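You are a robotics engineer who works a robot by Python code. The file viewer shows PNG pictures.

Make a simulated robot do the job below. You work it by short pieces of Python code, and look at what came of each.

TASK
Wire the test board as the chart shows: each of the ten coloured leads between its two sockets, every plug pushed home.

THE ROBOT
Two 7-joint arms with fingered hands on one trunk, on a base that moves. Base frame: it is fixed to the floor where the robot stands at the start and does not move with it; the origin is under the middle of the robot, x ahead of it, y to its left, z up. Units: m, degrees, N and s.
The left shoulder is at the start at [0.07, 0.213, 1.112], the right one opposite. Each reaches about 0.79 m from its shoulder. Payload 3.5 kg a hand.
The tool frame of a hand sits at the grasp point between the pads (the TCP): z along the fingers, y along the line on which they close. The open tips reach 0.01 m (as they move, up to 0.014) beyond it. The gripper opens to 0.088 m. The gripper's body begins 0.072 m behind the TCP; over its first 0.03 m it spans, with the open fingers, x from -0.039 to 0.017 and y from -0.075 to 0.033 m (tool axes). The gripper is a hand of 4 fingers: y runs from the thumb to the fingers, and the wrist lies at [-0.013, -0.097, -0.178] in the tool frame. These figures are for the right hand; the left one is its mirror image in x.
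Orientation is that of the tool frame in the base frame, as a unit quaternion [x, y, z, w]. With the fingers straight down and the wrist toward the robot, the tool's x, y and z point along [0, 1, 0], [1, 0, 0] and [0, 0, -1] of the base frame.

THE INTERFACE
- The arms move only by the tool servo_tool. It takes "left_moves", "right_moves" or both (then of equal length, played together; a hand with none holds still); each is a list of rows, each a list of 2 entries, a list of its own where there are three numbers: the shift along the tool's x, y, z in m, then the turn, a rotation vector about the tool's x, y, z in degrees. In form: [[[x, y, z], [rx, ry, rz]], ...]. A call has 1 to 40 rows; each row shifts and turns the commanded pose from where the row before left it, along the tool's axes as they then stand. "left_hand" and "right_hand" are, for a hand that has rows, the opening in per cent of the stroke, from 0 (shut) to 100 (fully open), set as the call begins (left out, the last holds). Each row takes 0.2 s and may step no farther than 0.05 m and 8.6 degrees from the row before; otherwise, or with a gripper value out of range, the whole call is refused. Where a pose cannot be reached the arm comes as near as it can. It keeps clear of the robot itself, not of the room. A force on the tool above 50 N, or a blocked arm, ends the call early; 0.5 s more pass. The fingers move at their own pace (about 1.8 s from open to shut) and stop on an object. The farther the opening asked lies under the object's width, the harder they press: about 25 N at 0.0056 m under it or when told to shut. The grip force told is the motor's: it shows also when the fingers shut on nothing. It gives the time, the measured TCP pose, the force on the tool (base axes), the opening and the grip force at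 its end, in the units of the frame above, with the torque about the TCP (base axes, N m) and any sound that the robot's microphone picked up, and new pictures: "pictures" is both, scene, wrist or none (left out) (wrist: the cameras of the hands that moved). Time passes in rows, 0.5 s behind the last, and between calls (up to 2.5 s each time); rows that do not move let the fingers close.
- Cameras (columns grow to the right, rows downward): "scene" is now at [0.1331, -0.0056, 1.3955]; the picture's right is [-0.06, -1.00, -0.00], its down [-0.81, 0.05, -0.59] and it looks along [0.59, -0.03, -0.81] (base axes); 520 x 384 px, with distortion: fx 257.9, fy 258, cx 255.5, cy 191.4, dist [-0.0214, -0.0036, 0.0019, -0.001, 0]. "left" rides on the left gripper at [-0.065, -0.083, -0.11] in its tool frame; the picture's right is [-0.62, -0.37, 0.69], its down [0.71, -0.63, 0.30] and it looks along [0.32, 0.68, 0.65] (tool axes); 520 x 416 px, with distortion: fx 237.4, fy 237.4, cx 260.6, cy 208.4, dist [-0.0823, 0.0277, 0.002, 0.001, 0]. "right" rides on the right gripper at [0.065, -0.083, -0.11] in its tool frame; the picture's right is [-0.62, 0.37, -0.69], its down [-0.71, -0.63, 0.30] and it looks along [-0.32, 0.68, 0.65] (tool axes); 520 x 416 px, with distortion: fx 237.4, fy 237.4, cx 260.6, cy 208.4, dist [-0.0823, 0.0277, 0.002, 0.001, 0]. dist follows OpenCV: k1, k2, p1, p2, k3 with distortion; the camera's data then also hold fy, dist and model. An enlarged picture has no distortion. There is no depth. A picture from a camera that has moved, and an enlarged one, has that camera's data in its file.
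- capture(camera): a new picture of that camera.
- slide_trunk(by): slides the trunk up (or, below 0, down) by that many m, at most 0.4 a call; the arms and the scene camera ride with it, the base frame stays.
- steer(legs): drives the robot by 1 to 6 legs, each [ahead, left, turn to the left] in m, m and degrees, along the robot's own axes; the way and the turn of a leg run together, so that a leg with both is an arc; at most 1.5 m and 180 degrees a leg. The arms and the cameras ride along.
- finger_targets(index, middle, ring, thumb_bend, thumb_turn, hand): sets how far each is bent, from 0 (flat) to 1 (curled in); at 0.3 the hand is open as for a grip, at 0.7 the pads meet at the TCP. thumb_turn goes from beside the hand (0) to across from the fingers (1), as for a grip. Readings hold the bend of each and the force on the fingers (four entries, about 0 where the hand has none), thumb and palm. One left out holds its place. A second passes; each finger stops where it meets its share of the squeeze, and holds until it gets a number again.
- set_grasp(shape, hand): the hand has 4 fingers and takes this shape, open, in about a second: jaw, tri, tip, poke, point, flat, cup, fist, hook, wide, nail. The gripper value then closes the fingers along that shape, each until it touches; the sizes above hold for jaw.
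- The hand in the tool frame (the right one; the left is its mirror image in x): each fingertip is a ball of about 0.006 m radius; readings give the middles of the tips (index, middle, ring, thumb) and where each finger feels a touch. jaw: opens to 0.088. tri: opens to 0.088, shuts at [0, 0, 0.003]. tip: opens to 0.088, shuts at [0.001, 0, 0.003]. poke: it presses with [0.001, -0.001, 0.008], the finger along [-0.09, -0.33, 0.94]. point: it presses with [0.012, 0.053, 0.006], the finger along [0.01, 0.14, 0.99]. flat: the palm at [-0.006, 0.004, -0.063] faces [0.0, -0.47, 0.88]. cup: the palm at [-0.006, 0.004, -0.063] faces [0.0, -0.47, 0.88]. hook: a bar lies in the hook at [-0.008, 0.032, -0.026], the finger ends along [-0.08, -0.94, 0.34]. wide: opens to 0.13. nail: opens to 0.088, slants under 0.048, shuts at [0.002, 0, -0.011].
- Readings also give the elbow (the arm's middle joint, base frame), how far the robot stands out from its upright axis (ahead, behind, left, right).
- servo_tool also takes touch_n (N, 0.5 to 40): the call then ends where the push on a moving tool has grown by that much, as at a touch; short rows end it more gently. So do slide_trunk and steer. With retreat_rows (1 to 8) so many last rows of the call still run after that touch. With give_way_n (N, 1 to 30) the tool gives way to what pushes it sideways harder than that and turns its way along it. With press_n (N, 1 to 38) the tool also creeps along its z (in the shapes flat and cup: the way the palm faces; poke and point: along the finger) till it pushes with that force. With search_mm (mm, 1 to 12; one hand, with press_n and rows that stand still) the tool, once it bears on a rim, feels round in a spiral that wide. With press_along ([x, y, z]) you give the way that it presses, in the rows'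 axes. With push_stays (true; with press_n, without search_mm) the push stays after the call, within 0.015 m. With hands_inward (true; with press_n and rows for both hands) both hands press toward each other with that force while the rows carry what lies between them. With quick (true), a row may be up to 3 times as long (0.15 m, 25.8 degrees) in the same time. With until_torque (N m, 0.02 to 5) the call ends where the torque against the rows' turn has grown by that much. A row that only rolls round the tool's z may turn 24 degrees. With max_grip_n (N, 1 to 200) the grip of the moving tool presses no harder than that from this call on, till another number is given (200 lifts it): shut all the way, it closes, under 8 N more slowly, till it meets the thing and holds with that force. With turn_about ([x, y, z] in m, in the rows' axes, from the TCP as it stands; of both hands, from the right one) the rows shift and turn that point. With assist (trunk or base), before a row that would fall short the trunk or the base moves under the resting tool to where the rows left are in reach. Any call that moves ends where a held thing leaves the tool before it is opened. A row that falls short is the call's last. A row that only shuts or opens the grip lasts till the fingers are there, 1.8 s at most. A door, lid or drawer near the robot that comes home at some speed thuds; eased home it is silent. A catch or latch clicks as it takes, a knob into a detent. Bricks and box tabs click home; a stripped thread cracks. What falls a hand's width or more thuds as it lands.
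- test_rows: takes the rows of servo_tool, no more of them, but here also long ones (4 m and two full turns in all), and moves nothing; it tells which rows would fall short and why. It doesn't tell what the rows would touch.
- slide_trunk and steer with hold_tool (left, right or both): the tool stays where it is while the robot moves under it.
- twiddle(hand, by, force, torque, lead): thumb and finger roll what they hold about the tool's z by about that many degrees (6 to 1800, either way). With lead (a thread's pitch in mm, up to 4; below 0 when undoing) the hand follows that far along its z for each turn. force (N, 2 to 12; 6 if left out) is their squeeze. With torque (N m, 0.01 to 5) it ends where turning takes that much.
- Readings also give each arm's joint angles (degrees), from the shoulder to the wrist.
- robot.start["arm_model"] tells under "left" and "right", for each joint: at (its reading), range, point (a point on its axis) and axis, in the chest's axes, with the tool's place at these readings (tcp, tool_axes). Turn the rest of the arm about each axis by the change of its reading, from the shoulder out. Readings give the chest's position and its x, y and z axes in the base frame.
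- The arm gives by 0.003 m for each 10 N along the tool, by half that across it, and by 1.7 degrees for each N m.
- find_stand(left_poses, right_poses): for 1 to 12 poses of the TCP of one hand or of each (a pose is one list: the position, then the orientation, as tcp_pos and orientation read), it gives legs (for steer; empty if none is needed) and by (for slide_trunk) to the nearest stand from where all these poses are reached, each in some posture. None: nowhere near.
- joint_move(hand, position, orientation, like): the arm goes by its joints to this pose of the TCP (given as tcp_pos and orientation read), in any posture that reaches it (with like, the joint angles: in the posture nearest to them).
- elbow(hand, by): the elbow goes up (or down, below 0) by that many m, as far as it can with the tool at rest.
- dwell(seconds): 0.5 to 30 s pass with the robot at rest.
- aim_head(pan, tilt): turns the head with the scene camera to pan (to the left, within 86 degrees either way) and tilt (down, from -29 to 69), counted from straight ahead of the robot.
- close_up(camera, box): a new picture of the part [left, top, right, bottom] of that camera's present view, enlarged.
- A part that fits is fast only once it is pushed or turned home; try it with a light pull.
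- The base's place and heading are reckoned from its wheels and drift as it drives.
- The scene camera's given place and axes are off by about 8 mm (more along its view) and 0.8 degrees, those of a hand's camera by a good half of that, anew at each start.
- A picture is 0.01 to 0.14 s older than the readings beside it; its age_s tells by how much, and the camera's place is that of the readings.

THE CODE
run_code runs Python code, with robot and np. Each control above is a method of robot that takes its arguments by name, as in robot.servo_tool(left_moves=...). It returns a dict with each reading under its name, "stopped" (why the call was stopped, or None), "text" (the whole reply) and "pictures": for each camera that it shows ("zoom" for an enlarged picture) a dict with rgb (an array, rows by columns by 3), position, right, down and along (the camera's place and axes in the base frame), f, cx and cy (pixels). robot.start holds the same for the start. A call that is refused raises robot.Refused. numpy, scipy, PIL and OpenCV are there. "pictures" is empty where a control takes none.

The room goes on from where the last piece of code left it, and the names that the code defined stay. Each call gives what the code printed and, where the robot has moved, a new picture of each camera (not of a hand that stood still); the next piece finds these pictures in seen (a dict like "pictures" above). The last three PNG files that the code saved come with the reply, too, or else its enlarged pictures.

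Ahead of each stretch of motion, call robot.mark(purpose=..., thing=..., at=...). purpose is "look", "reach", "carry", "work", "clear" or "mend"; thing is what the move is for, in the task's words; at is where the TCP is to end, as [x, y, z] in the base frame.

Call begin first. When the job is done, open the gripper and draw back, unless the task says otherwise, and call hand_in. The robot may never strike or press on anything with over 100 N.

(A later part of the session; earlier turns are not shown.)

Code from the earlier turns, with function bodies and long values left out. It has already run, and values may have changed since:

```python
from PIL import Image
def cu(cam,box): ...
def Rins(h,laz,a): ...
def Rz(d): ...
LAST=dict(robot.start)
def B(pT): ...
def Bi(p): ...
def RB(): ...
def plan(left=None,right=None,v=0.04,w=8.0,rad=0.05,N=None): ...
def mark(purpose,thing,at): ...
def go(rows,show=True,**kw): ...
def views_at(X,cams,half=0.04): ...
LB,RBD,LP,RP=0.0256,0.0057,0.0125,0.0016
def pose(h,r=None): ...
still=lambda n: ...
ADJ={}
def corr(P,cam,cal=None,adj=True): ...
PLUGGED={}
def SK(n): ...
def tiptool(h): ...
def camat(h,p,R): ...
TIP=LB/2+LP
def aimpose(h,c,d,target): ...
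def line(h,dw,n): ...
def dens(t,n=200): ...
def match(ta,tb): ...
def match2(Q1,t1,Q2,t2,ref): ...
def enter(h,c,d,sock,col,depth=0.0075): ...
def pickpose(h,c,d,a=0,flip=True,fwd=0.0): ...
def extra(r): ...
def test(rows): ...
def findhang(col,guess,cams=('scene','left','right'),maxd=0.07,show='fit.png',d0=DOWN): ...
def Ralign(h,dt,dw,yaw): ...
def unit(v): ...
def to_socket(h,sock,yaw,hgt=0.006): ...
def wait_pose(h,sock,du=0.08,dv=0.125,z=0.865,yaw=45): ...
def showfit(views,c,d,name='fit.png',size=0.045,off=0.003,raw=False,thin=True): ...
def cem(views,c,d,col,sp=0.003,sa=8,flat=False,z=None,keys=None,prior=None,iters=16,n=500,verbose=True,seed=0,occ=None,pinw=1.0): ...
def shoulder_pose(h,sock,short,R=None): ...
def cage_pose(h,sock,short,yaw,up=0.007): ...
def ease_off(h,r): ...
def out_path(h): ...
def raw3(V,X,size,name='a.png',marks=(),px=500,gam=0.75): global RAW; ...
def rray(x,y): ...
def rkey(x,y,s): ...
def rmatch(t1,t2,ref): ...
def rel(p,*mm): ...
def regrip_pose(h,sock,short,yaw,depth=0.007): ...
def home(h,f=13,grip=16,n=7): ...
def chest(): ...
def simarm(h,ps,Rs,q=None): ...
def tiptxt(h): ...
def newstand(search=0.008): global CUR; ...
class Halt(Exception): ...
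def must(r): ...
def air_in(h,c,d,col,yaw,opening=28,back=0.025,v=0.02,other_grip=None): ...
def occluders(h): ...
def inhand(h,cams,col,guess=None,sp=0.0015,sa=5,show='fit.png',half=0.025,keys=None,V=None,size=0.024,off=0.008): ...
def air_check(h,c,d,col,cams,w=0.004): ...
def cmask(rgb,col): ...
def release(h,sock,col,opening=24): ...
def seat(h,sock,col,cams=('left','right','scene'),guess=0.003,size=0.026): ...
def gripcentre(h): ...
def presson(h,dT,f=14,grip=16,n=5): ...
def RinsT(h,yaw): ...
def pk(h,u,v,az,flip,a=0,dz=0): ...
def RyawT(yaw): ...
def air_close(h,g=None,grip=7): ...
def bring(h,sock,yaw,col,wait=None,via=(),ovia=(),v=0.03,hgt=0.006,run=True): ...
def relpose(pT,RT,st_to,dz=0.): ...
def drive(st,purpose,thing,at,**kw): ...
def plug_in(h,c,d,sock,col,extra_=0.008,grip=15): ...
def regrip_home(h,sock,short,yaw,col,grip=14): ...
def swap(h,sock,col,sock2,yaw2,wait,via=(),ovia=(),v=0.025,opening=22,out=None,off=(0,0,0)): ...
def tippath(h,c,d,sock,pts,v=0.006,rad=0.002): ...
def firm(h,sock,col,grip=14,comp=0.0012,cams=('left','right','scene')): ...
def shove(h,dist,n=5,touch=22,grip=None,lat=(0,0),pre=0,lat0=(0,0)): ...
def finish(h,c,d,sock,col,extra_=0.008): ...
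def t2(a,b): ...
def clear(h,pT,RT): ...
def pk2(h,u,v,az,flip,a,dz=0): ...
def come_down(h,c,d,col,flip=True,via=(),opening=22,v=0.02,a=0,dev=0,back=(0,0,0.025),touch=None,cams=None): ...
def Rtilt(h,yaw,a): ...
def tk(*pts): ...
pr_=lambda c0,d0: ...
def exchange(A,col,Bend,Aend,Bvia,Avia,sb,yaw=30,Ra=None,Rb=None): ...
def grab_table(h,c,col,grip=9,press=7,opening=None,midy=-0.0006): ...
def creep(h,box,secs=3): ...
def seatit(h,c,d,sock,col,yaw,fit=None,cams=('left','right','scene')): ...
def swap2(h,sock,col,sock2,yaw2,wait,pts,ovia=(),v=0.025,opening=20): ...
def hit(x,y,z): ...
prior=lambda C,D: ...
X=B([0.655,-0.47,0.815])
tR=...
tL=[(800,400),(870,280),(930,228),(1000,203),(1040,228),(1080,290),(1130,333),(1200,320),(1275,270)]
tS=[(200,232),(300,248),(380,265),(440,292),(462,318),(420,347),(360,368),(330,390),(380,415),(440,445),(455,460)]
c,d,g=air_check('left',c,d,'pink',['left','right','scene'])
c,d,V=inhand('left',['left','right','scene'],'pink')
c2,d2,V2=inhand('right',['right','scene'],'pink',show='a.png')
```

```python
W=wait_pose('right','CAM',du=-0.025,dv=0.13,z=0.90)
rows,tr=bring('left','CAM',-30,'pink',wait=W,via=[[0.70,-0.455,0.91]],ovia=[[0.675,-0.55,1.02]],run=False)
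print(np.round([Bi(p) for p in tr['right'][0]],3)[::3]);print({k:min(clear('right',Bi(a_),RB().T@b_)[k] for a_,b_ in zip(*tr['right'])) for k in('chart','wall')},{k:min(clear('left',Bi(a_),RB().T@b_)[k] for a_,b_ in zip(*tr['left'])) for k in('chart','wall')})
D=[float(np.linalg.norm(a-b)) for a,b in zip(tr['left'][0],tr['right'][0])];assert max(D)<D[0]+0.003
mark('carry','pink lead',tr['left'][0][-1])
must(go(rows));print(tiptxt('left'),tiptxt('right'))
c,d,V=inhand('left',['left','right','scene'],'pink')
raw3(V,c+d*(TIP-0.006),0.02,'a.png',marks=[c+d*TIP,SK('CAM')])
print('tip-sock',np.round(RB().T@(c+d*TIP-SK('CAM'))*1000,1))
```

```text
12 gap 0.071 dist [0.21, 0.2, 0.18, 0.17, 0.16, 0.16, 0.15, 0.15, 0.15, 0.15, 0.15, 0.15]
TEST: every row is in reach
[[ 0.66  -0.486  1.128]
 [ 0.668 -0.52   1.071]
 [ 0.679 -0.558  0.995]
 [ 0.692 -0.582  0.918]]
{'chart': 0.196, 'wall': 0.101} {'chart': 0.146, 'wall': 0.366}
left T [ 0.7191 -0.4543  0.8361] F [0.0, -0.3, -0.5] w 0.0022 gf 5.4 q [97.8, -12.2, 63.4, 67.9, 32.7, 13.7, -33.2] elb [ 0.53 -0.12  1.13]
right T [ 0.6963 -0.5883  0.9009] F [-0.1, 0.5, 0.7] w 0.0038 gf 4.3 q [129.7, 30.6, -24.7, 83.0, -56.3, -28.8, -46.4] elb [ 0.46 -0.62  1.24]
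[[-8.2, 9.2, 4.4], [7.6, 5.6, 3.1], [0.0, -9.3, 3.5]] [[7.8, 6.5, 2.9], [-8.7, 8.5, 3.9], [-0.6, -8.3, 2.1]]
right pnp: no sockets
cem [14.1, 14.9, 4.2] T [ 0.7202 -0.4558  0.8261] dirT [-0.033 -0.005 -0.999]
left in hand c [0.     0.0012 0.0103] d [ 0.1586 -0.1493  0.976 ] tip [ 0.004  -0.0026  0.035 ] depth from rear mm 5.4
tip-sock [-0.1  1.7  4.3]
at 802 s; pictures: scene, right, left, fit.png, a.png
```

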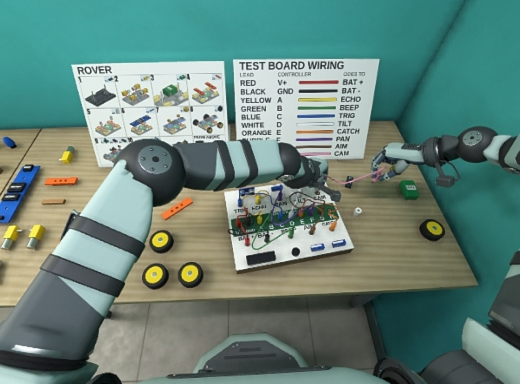

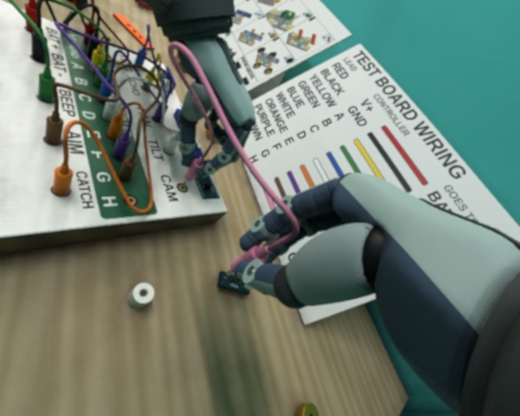

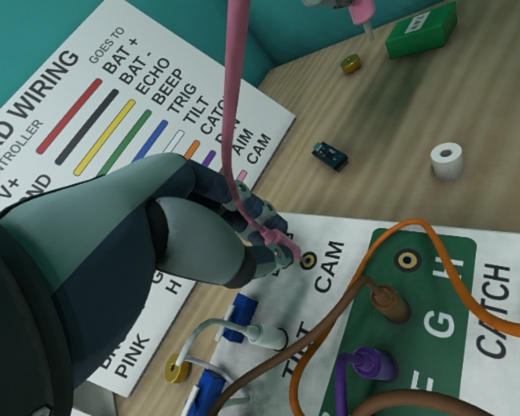

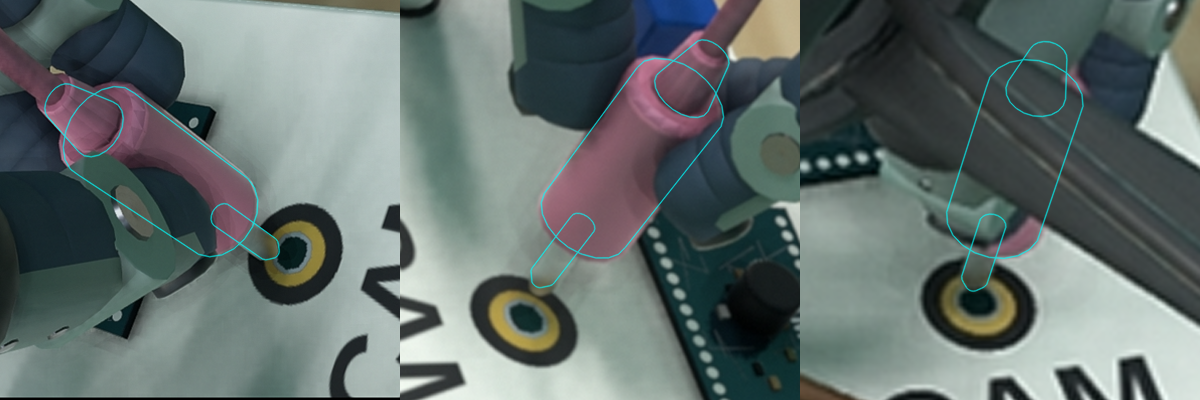

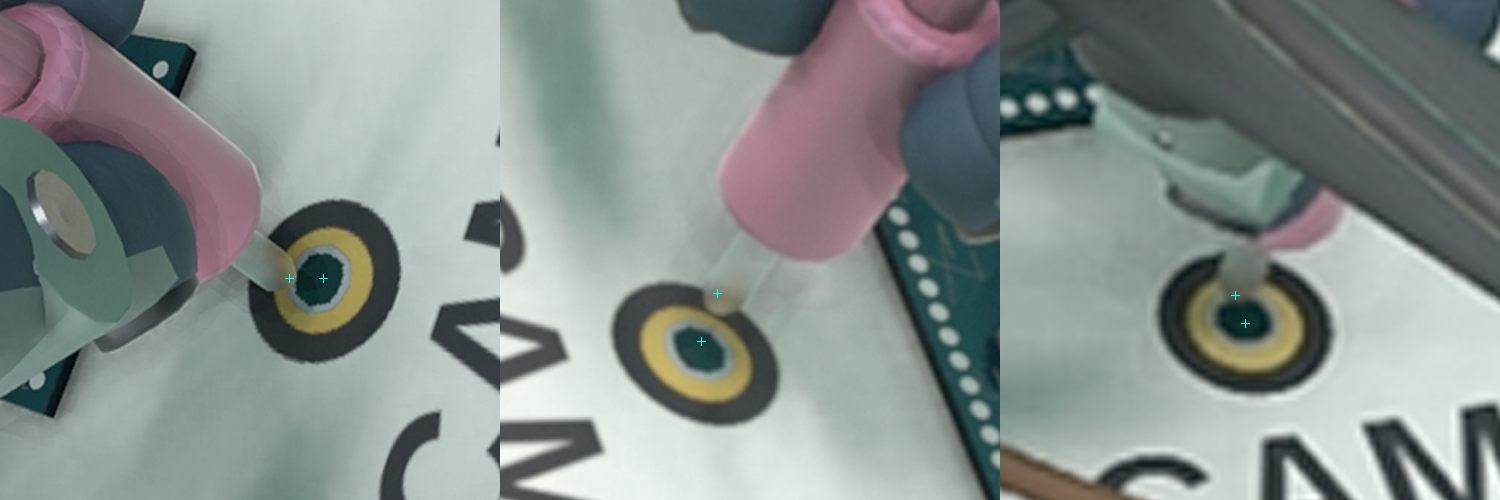

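```python
c,d,V=inhand('left',None,'pink',V=V,keys=[rkey(286,277,TIP),rkey(717,298,TIP),rkey(1239,286,TIP)],sp=0.0008,sa=2,show=None)
print('tip-sock',np.round(RB().T@(c+d*TIP-SK('CAM'))*1000,1))
ok=seatit('left',c,d,'CAM','pink',-30,cams=('left','right'));print(ok)
```

```text
cem [12.9, 15.6, 3.8] T [ 0.7202 -0.4558  0.8261] dirT [-0.021 -0.011 -1.   ]
left in hand c [0.0001 0.0012 0.0104] d [ 0.1588 -0.1359  0.9779] tip [ 0.0041 -0.0023  0.0351] depth from rear mm 5.4
tip-sock [0.2 1.5 4.2]
STOPPED: stopped in row 6 (left hand): the force on the tool changed by as much as was asked; the commanded pose now lies on the row's line, as far along as the tool got
rows 7 tip depth mm 0.6 F [-0.5, 1.0, 1.5]
did not enter
False
at 804 s; pictures: scene, left
```

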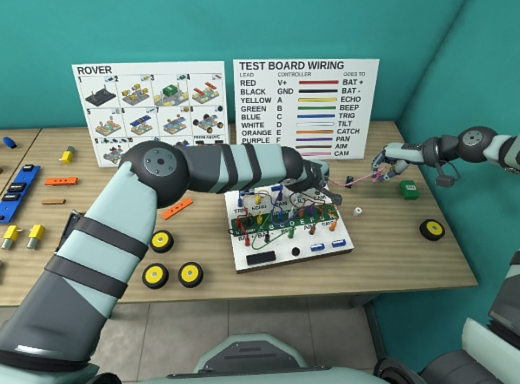

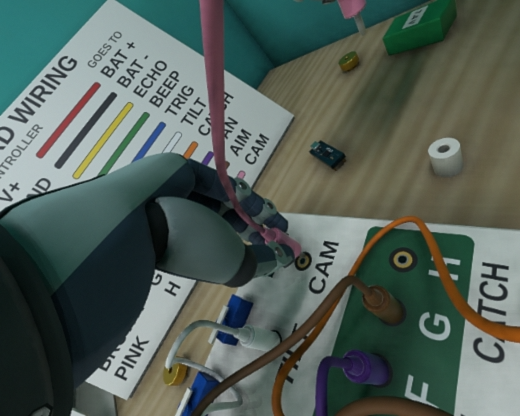

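```python
c,d,V=inhand('left',['left','right','scene'],'pink')
raw3(V,SK('CAM')+[0,0,0.003],0.012,'a.png',marks=[c+d*TIP,SK('CAM')])
print('tip-sock',np.round(RB().T@(c+d*TIP-SK('CAM'))*1000,1),tiptxt('left'),LAST['left_finger forces'])
```

```text
right pnp: no sockets
cem [18.8, 18.5, 2.8] T [ 0.7189 -0.4597  0.8223] dirT [ 0.051 -0.053 -0.997]
left in hand c [-0.0015  0.0014  0.0089] d [ 0.1391 -0.0703  0.9878] tip [ 0.002  -0.0003  0.0339] depth from rear mm 6.8
tip-sock [ 0.7 -3.5  0.5] [[-9.8, 9.5, 4.5], [7.6, 5.6, 3.1], [-0.1, -8.8, 2.3]] [5.7, 2.9, 0.0, 0.0, 6.5, 0.1]
at 804 s; pictures: fit.png, a.png
```

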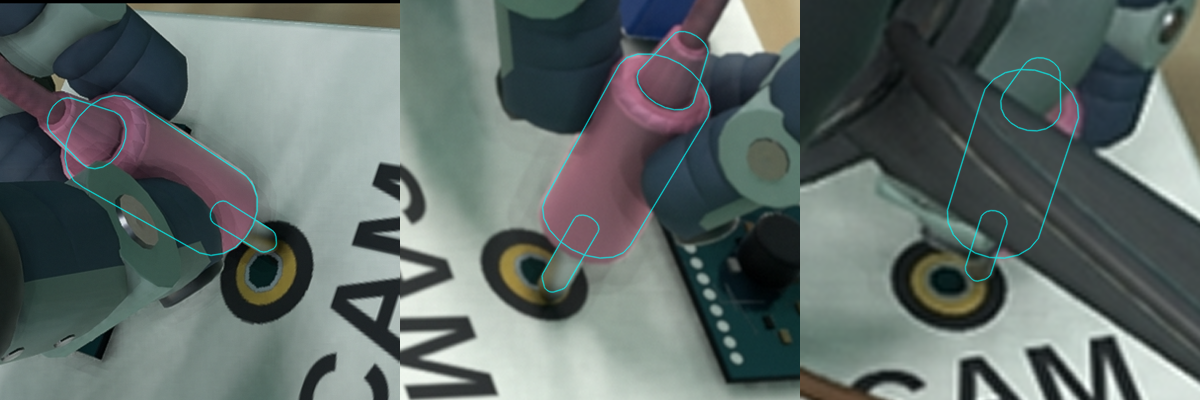

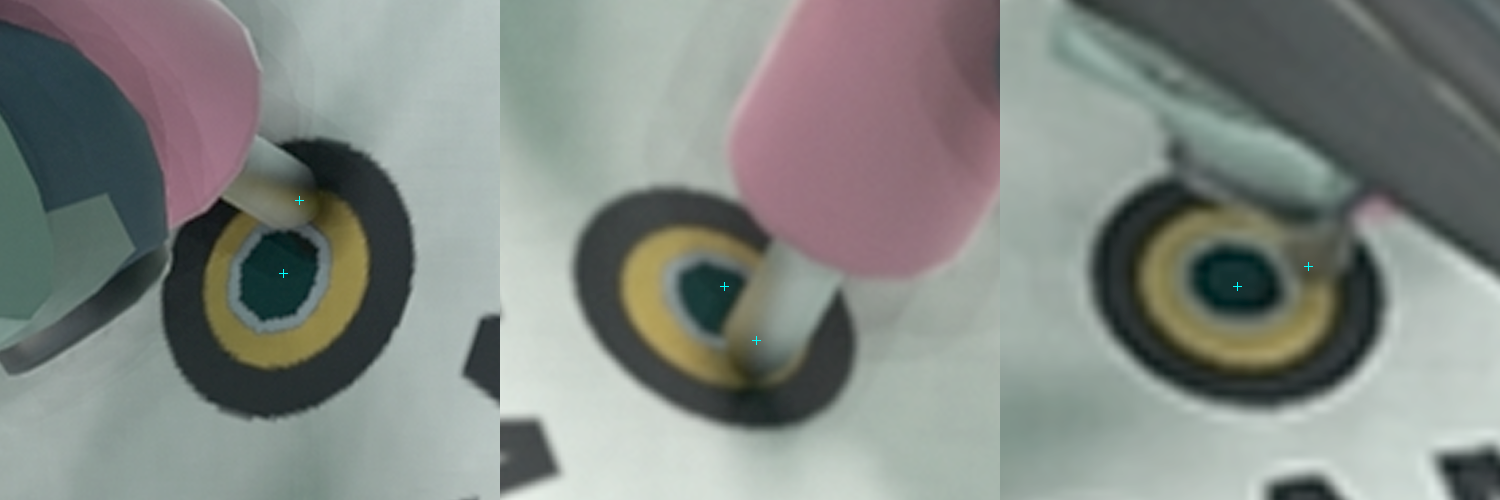

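```python
c,d,V=inhand('left',None,'pink',V=V,keys=[rkey(302,205,TIP),rkey(760,353,TIP),rkey(1314,268,TIP)],sp=0.0008,sa=2,show=None)
e=RB().T@(c+d*TIP-SK('CAM'))*1000;print('tip-sock',np.round(e,1))
p,R=pose('left');dl=-(c+d*TIP-SK('CAM'));dl[2]=0
rows,tr=plan(left=[(p+[0,0,0.003],R),(p+dl+[0,0,0.003],R)],v=0.003,rad=0.001)
mark('mend','pink lead',p+dl)
must(go(rows,show=False))
c,d,V=inhand('left',['left','right','scene'],'pink')
raw3(V,SK('CAM')+[0,0,0.003],0.012,'a.png',marks=[c+d*TIP,SK('CAM')])
print('tip-sock',np.round(RB().T@(c+d*TIP-SK('CAM'))*1000,1),tiptxt('left'),LAST['left_finger forces'])
```

```text
cem [17.4, 20.0, 2.3] T [ 0.7189 -0.4597  0.8221] dirT [ 0.05  -0.059 -0.997]
left in hand c [-0.0015  0.0015  0.0091] d [ 0.1339 -0.0679  0.9887] tip [ 0.0019 -0.0003  0.0341] depth from rear mm 6.7
tip-sock [ 0.7 -3.6  0.3]
right pnp: no sockets
cem [21.6, 19.6, 5.6] T [ 0.7179 -0.4558  0.8246] dirT [ 0.007 -0.085 -0.996]
left in hand c [-0.0014  0.0011  0.0087] d [ 0.0874 -0.0917  0.9919] tip [ 0.0009 -0.0013  0.0338] depth from rear mm 7.1
tip-sock [-1.4 -0.3  2.8] [[-7.4, 8.8, 4.3], [7.6, 5.6, 3.1], [0.1, -9.2, 2.3]] [6.5, 4.2, 0.0, 0.1, 6.4, 0.0]
at 805 s; pictures: scene, left, fit.png, a.png
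```

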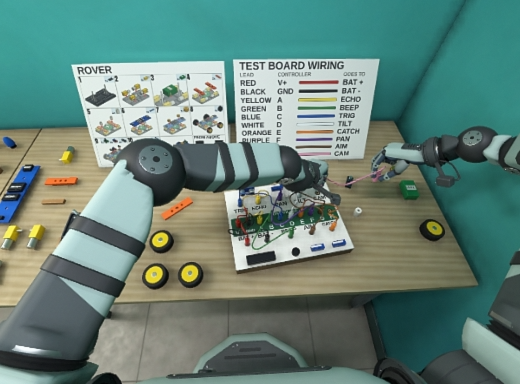

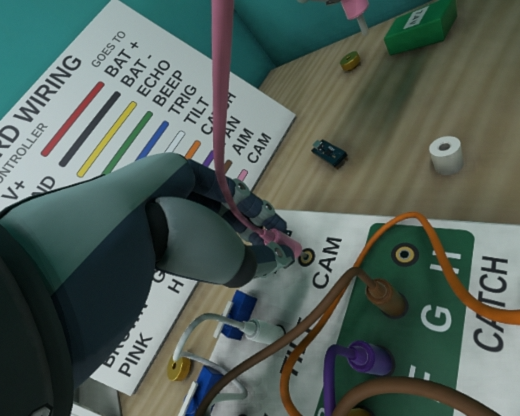

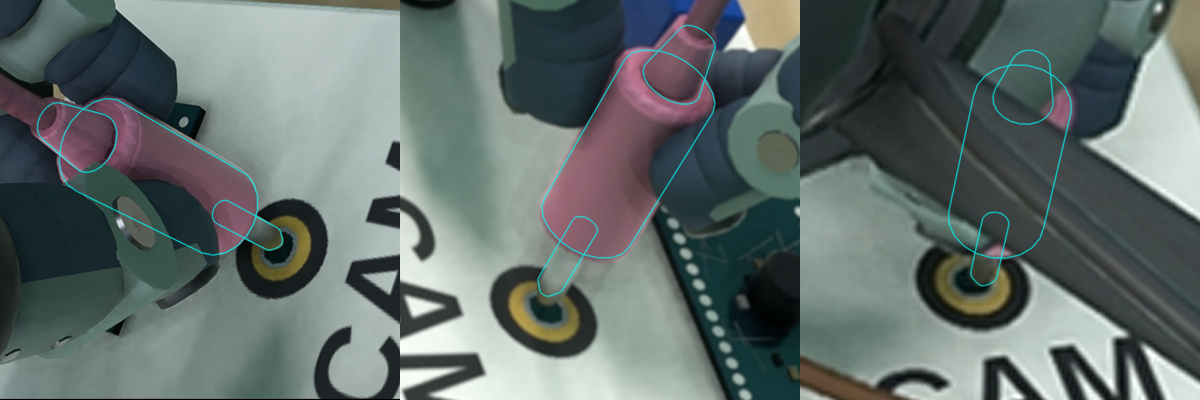

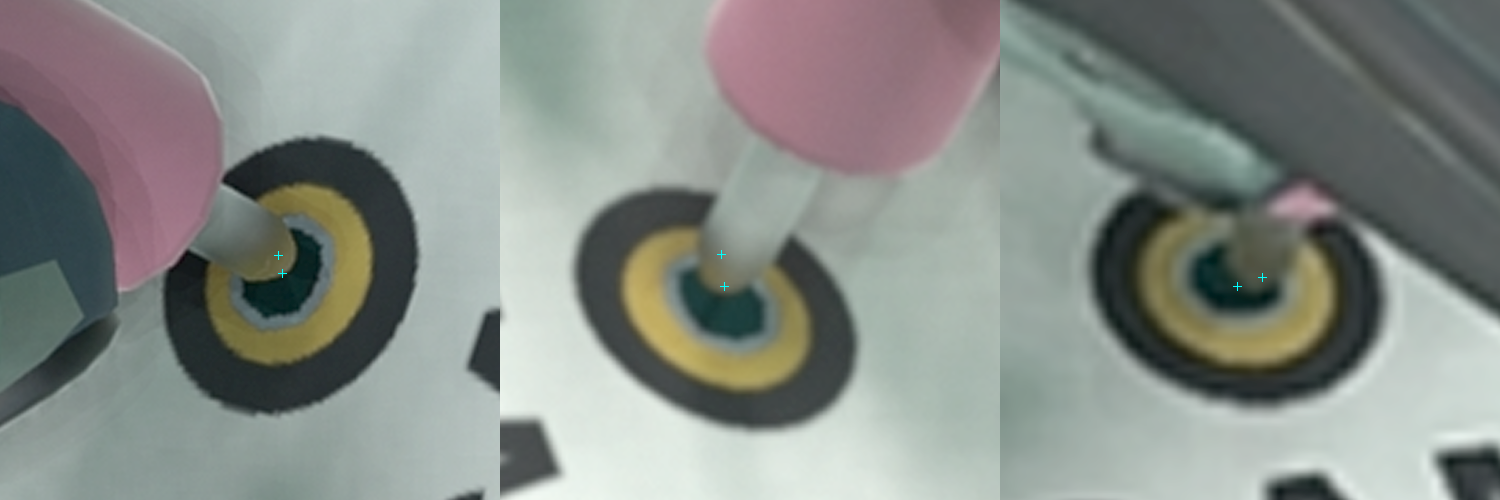

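```python
c,d,V=inhand('left',None,'pink',V=V,keys=[rkey(277,258,TIP),rkey(728,256,TIP),rkey(1259,271,TIP)],sp=0.0006,sa=1.5,show=None)
e=c+d*TIP-SK('CAM');print('tip-sock',np.round(RB().T@e*1000,1))
def enter2(h,c,d,sock,col,depth=0.0075):
    p,R=pose(h);e=c+d*TIP-SK(sock);p0=p-e
    pg,Rg=aimpose(h,c,d,SK(sock))
    rows,tr=plan(**{h:[(p0+[0,0,min(0.002,e[2]*0.6)],R),(p0+[0,0,-0.003],R),(pg+[0,0,-depth],Rg)]},v=0.0025,rad=0.001)
    mark('work',col+' lead',pg+[0,0,-LP])
    r=go(rows,show=False,touch_n=4.5)
    sunk=(pg-pose(h)[0])[2];print('rows',len(rows[h+'_moves']),'tip depth mm',round(sunk*1000,1),'F',r[h+'_contact_force'])
    return sunk,pg
def seatit2(h,c,d,sock,col,cams):
    sunk,pg=enter2(h,c,d,sock,col)
    if sunk<0.004: print('did not enter');return False
    c,d=firm(h,sock,col,cams=cams)
    ff=LAST[h+'_finger forces'];short=(c+d*LB/2)[2]-SK(sock)[2]
    if min(ff[0],ff[1])<2 or d[2]>-0.995 or not 0.002<short<0.009: print('poor hold or lean');return False
    return finish(h,c,d,sock,col)
ok=seatit2('left',c,d,'CAM','pink',('left','right'));print(ok)
```

```text
cem [20.7, 20.1, 5.7] T [ 0.7178 -0.4558  0.8245] dirT [ 0.016 -0.083 -0.996]
left in hand c [-0.0014  0.001   0.0088] d [ 0.0931 -0.0849  0.992 ] tip [ 0.001  -0.0011  0.0339] depth from rear mm 7.1
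tip-sock [-1.3 -0.3  2.8]
rows 8 tip depth mm 6.4 F [-0.6, -0.3, 4.5]
firm [[-9.1, 9.1, 4.2], [8.2, 2.4, 0.6], [1.3, -6.1, 2.4]] [10.4, 2.5, 0.1, 0.2, 10.5, 0.1] F [-0.4 -0.6  1. ]
right pnp: no sockets
cem [17.0, 20.4] T [ 0.7204 -0.4579  0.8156] dirT [-0.042  0.006 -0.999]
short mm 6.2 lean deg 2.4
>> heard: snap
moved [-0.7 -0.5 -8.8] F [-1.1 -0.5 11.1] [[-9.1, 9.1, 4.2], [7.9, 2.0, 1.9], [1.2, -4.7, 2.6]] [14.3, 3.2, 0.0, 0.0, 13.8, 0.1]
snap True
True
at 810 s; pictures: scene, left, fit.png
```

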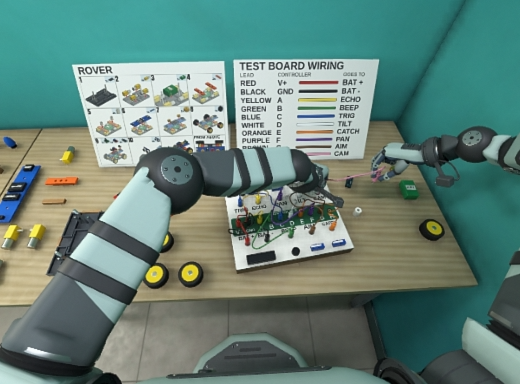

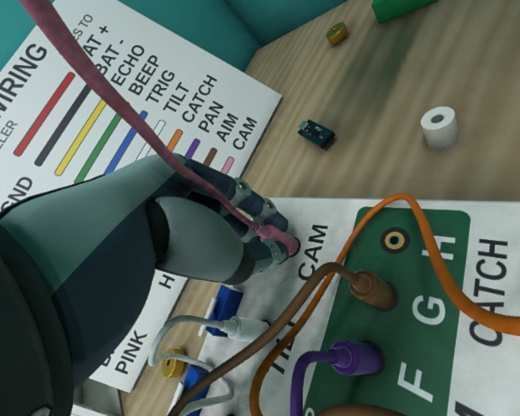

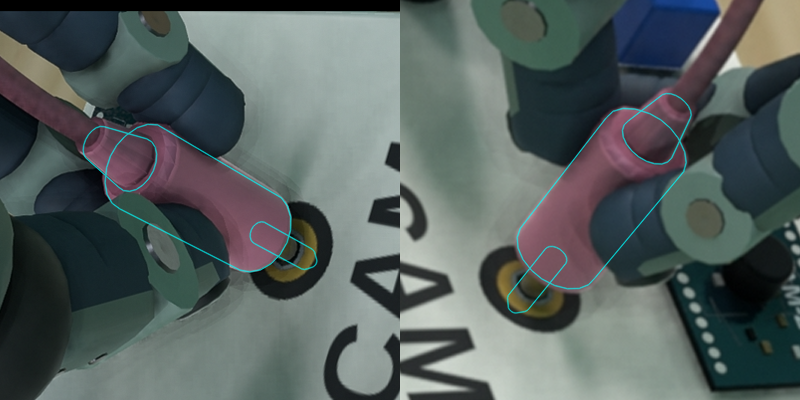

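```python
release('left','CAM','pink')
W=wait_pose('left','H',du=0.0,dv=0.135,z=0.93,yaw=40)
p,R=pose('left')
out=[(p+[0,0,0.03],R),(p+[0,0,0.085]+RB()@np.array([0,0.012,0]),R)]
swap('left','CAM','pink','H',25,W,via=[[0.675,-0.54,0.90],[0.66,-0.49,0.89]],opening=20,out=out,v=0.02)
c,d,V=inhand('right',['left','right','scene'],'pink')
raw3(V,c+d*(TIP-0.006),0.02,'a.png',marks=[c+d*TIP,SK('H')])
print('tip-sock',np.round(RB().T@(c+d*TIP-SK('H'))*1000,1))
```

```text
eased F [-0.6, -0.7, 3.0]
13 gap 0.072
TEST: every row is in reach
left T [ 0.6619 -0.3428  0.9274] F [0.0, -0.1, -0.4] w 0.0182 gf 0.1 q [112.3, 12.7, 70.9, 97.9, 40.2, 1.5, -36.2] elb [ 0.52 -0.    1.21]
right T [ 0.658  -0.4806  0.8356] F [0.1, 0.4, -0.3] w 0.0045 gf 5.9 q [129.3, 17.3, -19.2, 116.3, -43.7, 12.6, -46.6] elb [ 0.48 -0.56  1.27]
[[6.8, 8.0, 2.9], [-6.7, 8.0, 4.2], [-0.3, -9.1, 2.0]]
left pnp: no sockets
right pnp: no sockets
cem [19.6, 15.1, 16.4] T [ 0.6602 -0.4778  0.8289] dirT [-0.031  0.095 -0.995]
right in hand c [-0.0004  0.0011  0.0081] d [-0.0734 -0.1148  0.9907] tip [-0.0023 -0.0019  0.0332] depth from rear mm 7.7
tip-sock [-0.9  5.1  7.2]
at 815 s; pictures: scene, right, left, fit.png, a.png
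```

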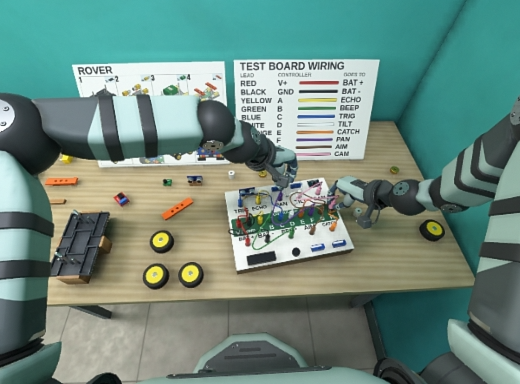

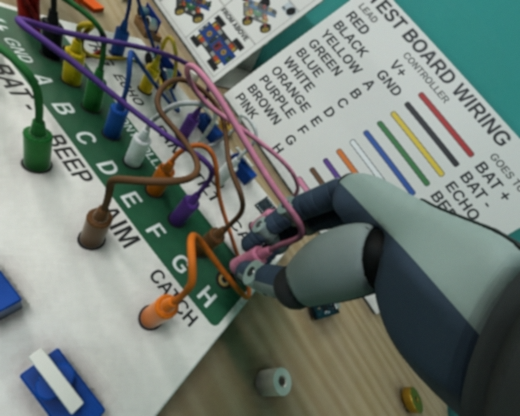

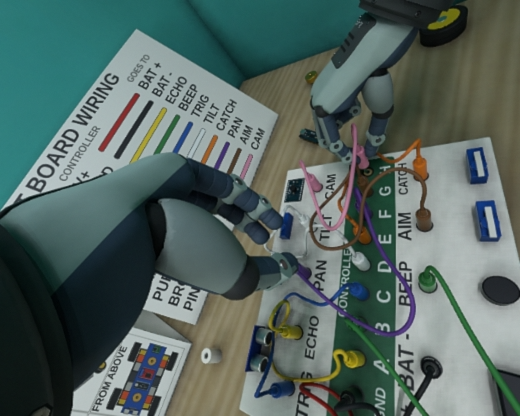

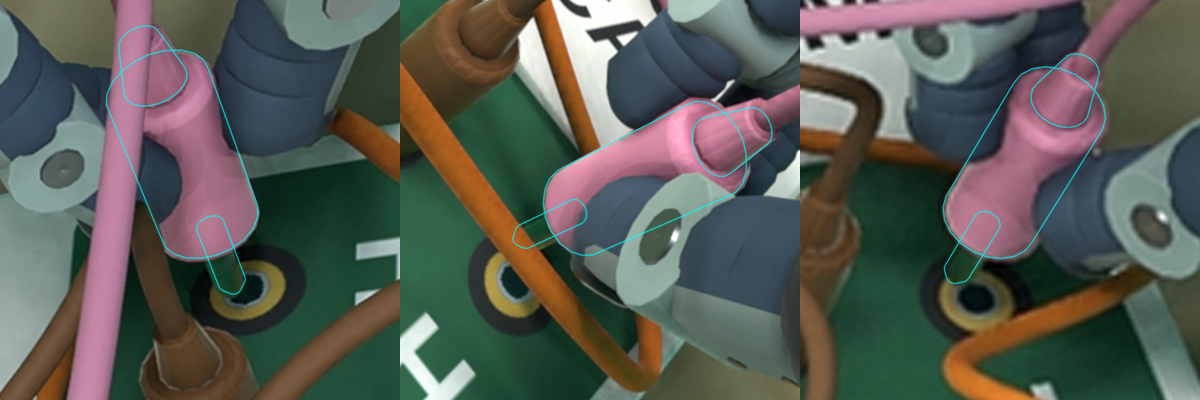

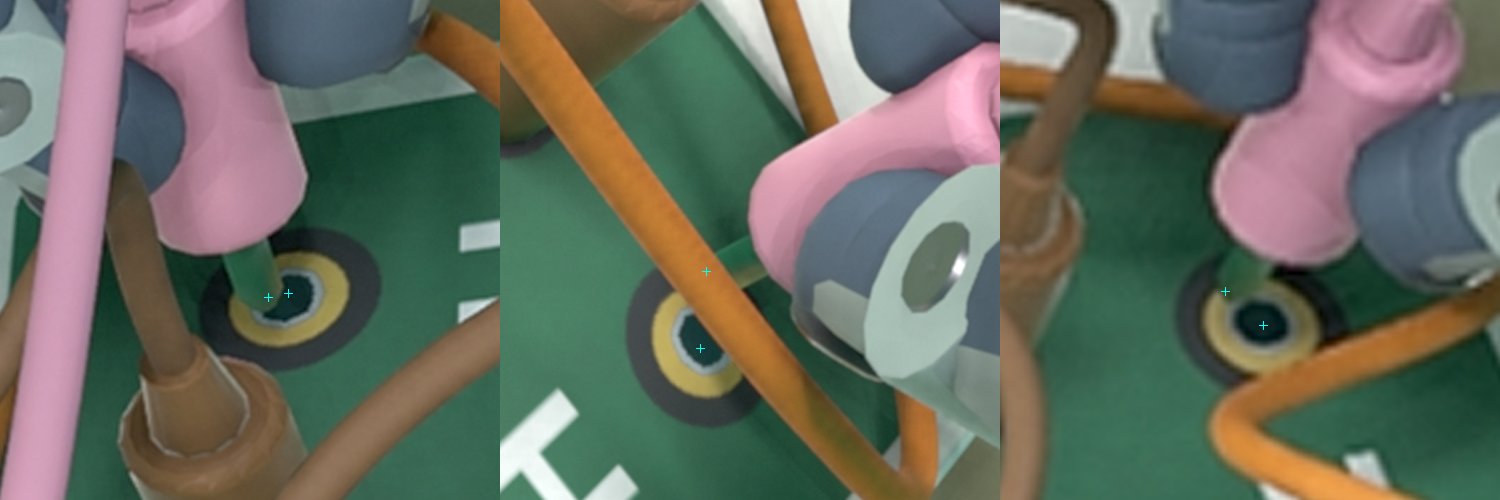

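```python
def tie(V,X,pts):
    """turn each camera a little so that X falls on the marked point of the last raw3 picture"""
    for (cam,P),q in zip(V,pts):
        if q is None or cam=='scene': continue
        o,dv=rray(*q);key=(cam,)+tuple(np.round(P['position'],4))
        Q=corr(P,cam);Rq=np.array([Q['right'],Q['down'],Q['along']]).T
        w=Rq.T@np.cross(unit(dv),unit(X-o));a=np.array(ADJ.get(key,np.zeros(6)),float);a[3:]+=w;ADJ[key]=a;print(cam,'tied by deg',np.round(np.degrees(w),2))
tie(V,SK('H'),[(288,299),(705,337),None])
raw3(V,c+d*(TIP-0.006),0.02,'a.png',marks=[c+d*TIP,SK('H')])
c,d,V=inhand('right',None,'pink',V=V,sp=0.001,sa=2)
print('tip-sock',np.round(RB().T@(c+d*TIP-SK('H'))*1000,1))
pg,Rg=aimpose('right',c,d,SK('H')+[0,0,0.003])
rows,tr=plan(right=[(pg,Rg)],v=0.003);print(len(rows['right_moves']))
mark('carry','pink lead',pg)
must(go(rows,show=False))
c,d,V=inhand('right',['left','right','scene'],'pink')
raw3(V,SK('H')+[0,0,0.003],0.014,'a.png',marks=[c+d*TIP,SK('H')])
print('tip-sock',np.round(RB().T@(c+d*TIP-SK('H'))*1000,1))
```

```text
left tied by deg [ 0.08  0.   -0.04]
right tied by deg [-0.27 -0.12 -0.01]
cem [21.2, 16.9, 17.4] T [ 0.6601 -0.4782  0.8286] dirT [-0.025  0.094 -0.995]
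right in hand c [-0.0006  0.0015  0.008 ] d [-0.0769 -0.1046  0.9915] tip [-0.0025 -0.0011  0.0331] depth from rear mm 7.9
tip-sock [-0.7  4.7  6.9]
2
right pnp: no sockets
cem [18.5, 12.5, 15.4] T [ 0.6599 -0.4803  0.8251] dirT [-0.008 -0.009 -1.   ]
right in hand c [-0.      0.0017  0.0071] d [-0.0834 -0.1203  0.9892] tip [-0.0021 -0.0013  0.0321] depth from rear mm 8.8
tip-sock [-0.6 -0.1  3.2]
at 816 s; pictures: scene, right, fit.png, a.png
```

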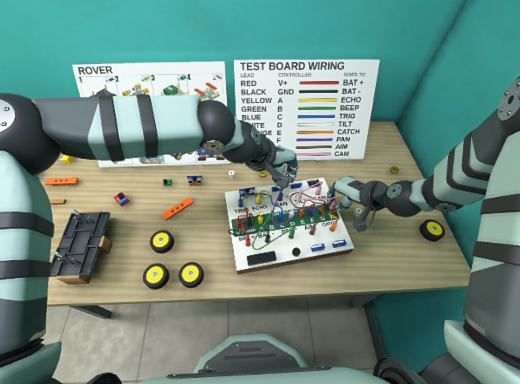

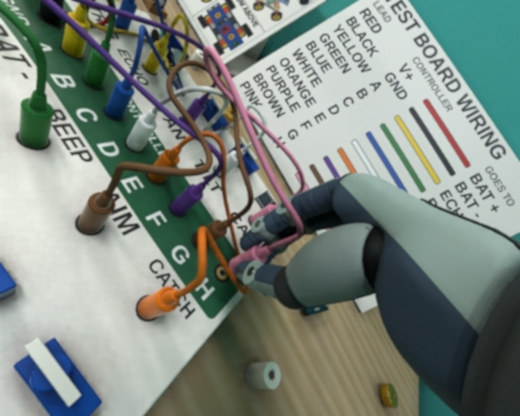

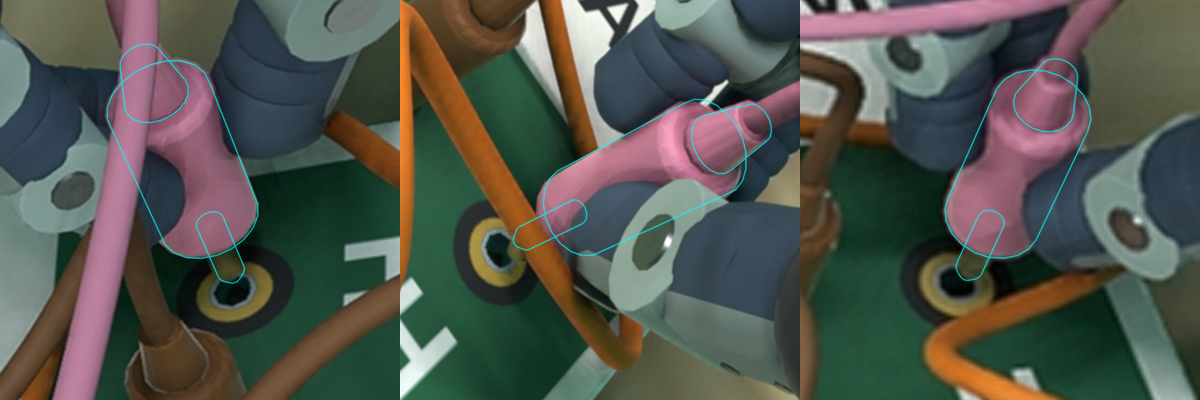

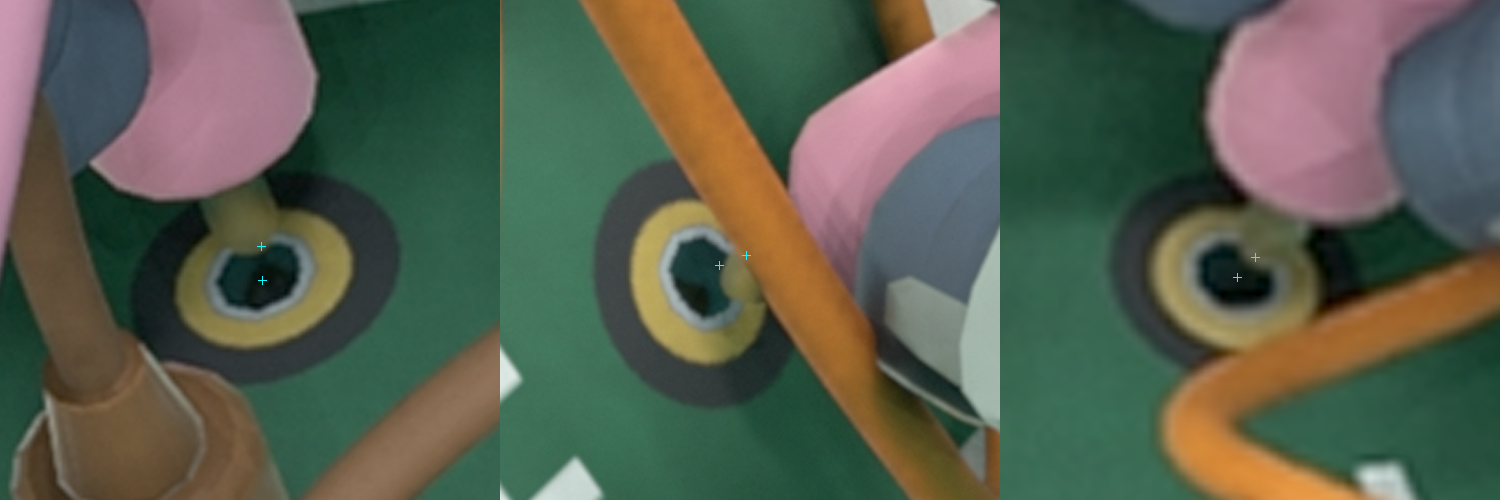

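```python
kp=[(251,238),(738,279),(1262,254)];M0=RAW
pix=[]
for (Q,k,off),(x,y) in zip(M0[0],kp): pix.append((np.array([x%500,y])-off)/k)
tie(V,SK('H'),[(260,277),(701,276),None])
raw3(V,SK('H')+[0,0,0.003],0.014,'a.png',marks=[SK('H')])
kp2=[tuple(q*k+off+[500*i,0]) for i,((Q,k,off),q) in enumerate(zip(RAW[0],pix))];print(np.round(kp2))
X,e=tk(*kp2);print('tip by eye',np.round(RB().T@(X-SK('H'))*1000,1),e)
c,d,V=inhand('right',None,'pink',V=V,keys=[rkey(x,y,TIP) for x,y in kp2],sp=0.0008,sa=2,show=None)
e=RB().T@(c+d*TIP-SK('H'))*1000;print('tip-sock',np.round(e,1))
assert np.linalg.norm(c+d*TIP-X)<0.001
ok=seatit2('right',c,d,'H','pink',('left','right','scene'));print(ok)
```

```text
left tied by deg [-0.02  0.02  0.01]
right tied by deg [ 0.19  0.31 -0.05]
[[ 253.  241.]
 [ 756.  268.]
 [1262.  254.]]
tip by eye [ 0.1 -1.   2.4] [0.  0.1 0.1]
cem [19.3, 15.8, 15.3] T [ 0.6599 -0.4803  0.825 ] dirT [ 0.004 -0.024 -1.   ]
right in hand c [0.0002 0.001  0.0078] d [-0.0985 -0.1211  0.9877] tip [-0.0023 -0.0021  0.0328] depth from rear mm 8.0
tip-sock [-0.3 -0.5  3.2]
Traceback (most recent call last):
  File "code335", line 10, in <module>
    assert np.linalg.norm(c+d*TIP-X)<0.001
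           ^^^^^^^^^^^^^^^^^^^^^^^^^^^^^^^
AssertionError
at 816 s; pictures: a.png
```

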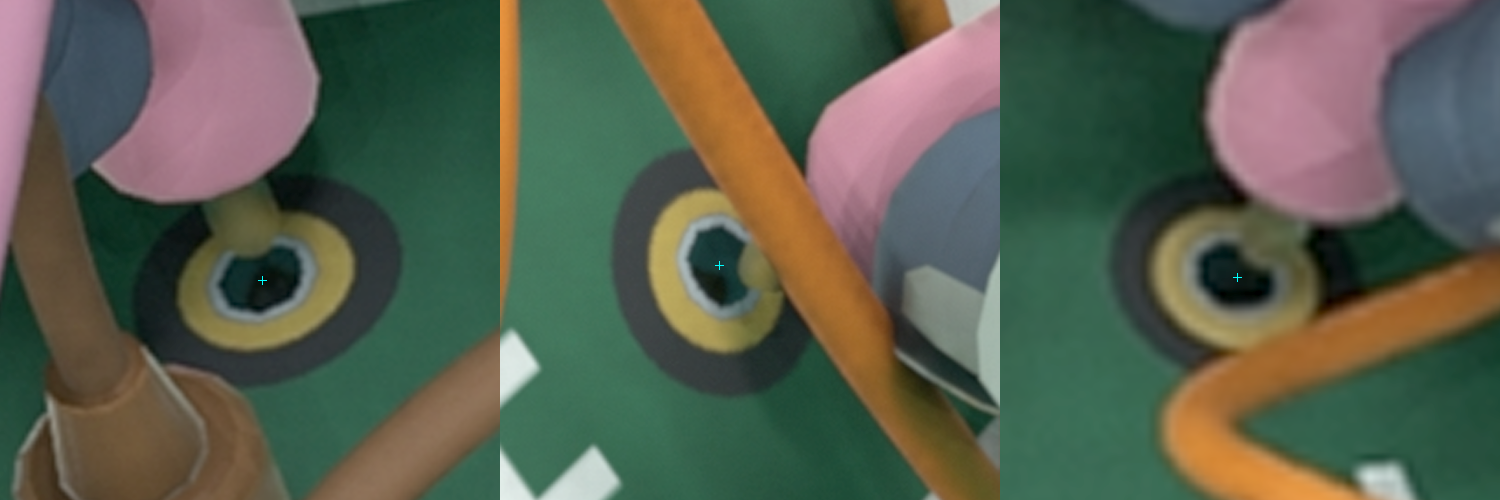

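```python
c=c+0.7*(X-(c+d*TIP))
ok=seatit2('right',c,d,'H','pink',('left','right','scene'));print(ok)
```

```text
rows 7 tip depth mm 8.1 F [-0.9, -0.9, 2.2]
firm [[8.4, 7.2, 2.7], [-8.1, 8.5, 3.8], [-0.5, -7.0, 2.4]] [5.8, 9.1, 0.1, 0.1, 11.5, 0.0] F [0.8 0.5 0.9]
left pnp: no sockets
right pnp: no sockets
cem [15.8, 11.8, 14.8] T [ 0.6602 -0.4806  0.8159] dirT [-0.01   0.024 -1.   ]
short mm 6.6 lean deg 1.5
>> heard: snap
moved [ 1.2  0.5 -9.8] F [-1.4 -1.  15.4] [[8.4, 7.2, 2.7], [-8.1, 8.5, 3.8], [0.4, -6.1, 2.2]] [7.7, 11.5, 0.0, 0.1, 16.1, 0.0]
snap True
True
at 820 s; pictures: scene, right, fit.png
```

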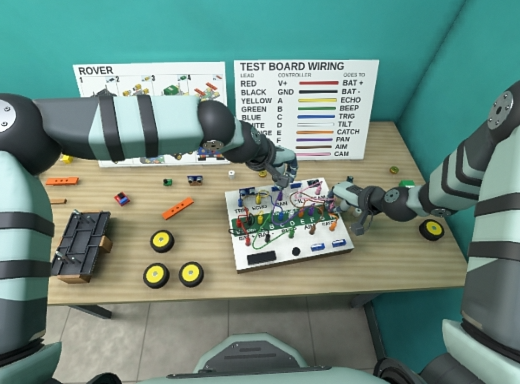

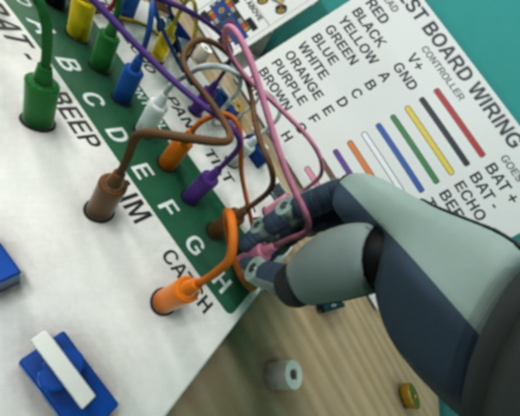

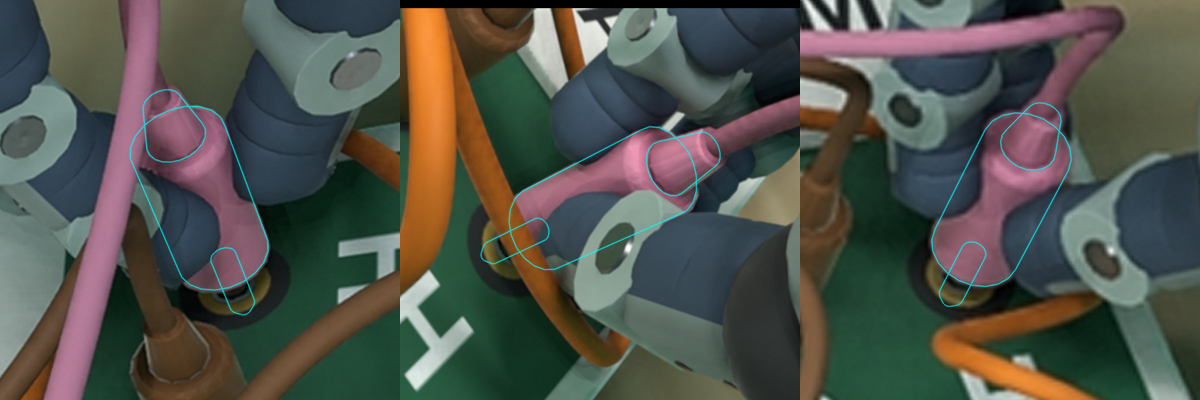

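```python
release('right','H','pink')
p,R=pose('right');endp=B([0.645,-0.56,0.935])
rows,tr=plan(right=[(p+[0,0,0.03],R),(p+[0,0,0.08]+RB()@np.array([0,-0.015,0]),R),(endp,RB()@Rins('right',-50,78))],v=0.025,rad=0.03)
rows['right_moves']=still(2)+rows['right_moves'];assert test(rows)
mark('clear','pink lead',endp)
r=must(go(rows,right_hand=20));print(len(PLUGGED),PLUGGED)
P=cu('scene',[218,172,362,276]);Image.fromarray(P['rgb']).resize((1440,1040),Image.BICUBIC).save('a.png')
P=cu('scene',[228,55,385,168]);Image.fromarray(P['rgb']).resize((940,678),Image.BICUBIC).save('b.png')
```

```text
eased F [-0.2, 0.8, -0.3]
TEST: every row is in reach
left T [ 0.6634 -0.3441  0.9288] F [0.1, 0.6, 0.6] w 0.0182 gf 0.0 q [112.2, 12.8, 70.9, 97.9, 40.2, 1.5, -36.3] elb [ 0.52 -0.    1.21]
right T [ 0.6441 -0.5611  0.9335] F [-0.5, 1.3, 0.5] w 0.0186 gf 0.1 q [143.7, 21.1, -31.3, 103.0, -48.7, -26.7, -46.3] elb [ 0.43 -0.58  1.31]
20 {'BAT-': 'black', 'GND': 'black', 'BAT+': 'red', 'V+': 'red', 'A': 'yellow', 'ECHO': 'yellow', 'B': 'green', 'BEEP': 'green', 'C': 'blue', 'TRIG': 'blue', 'D': 'white', 'TILT': 'white', 'E': 'orange', 'CATCH': 'orange', 'PAN': 'purple', 'F': 'purple', 'G': 'brown', 'AIM': 'brown', 'CAM': 'pink', 'H': 'pink'}
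at 824 s; pictures: scene, right, a.png, b.png
```

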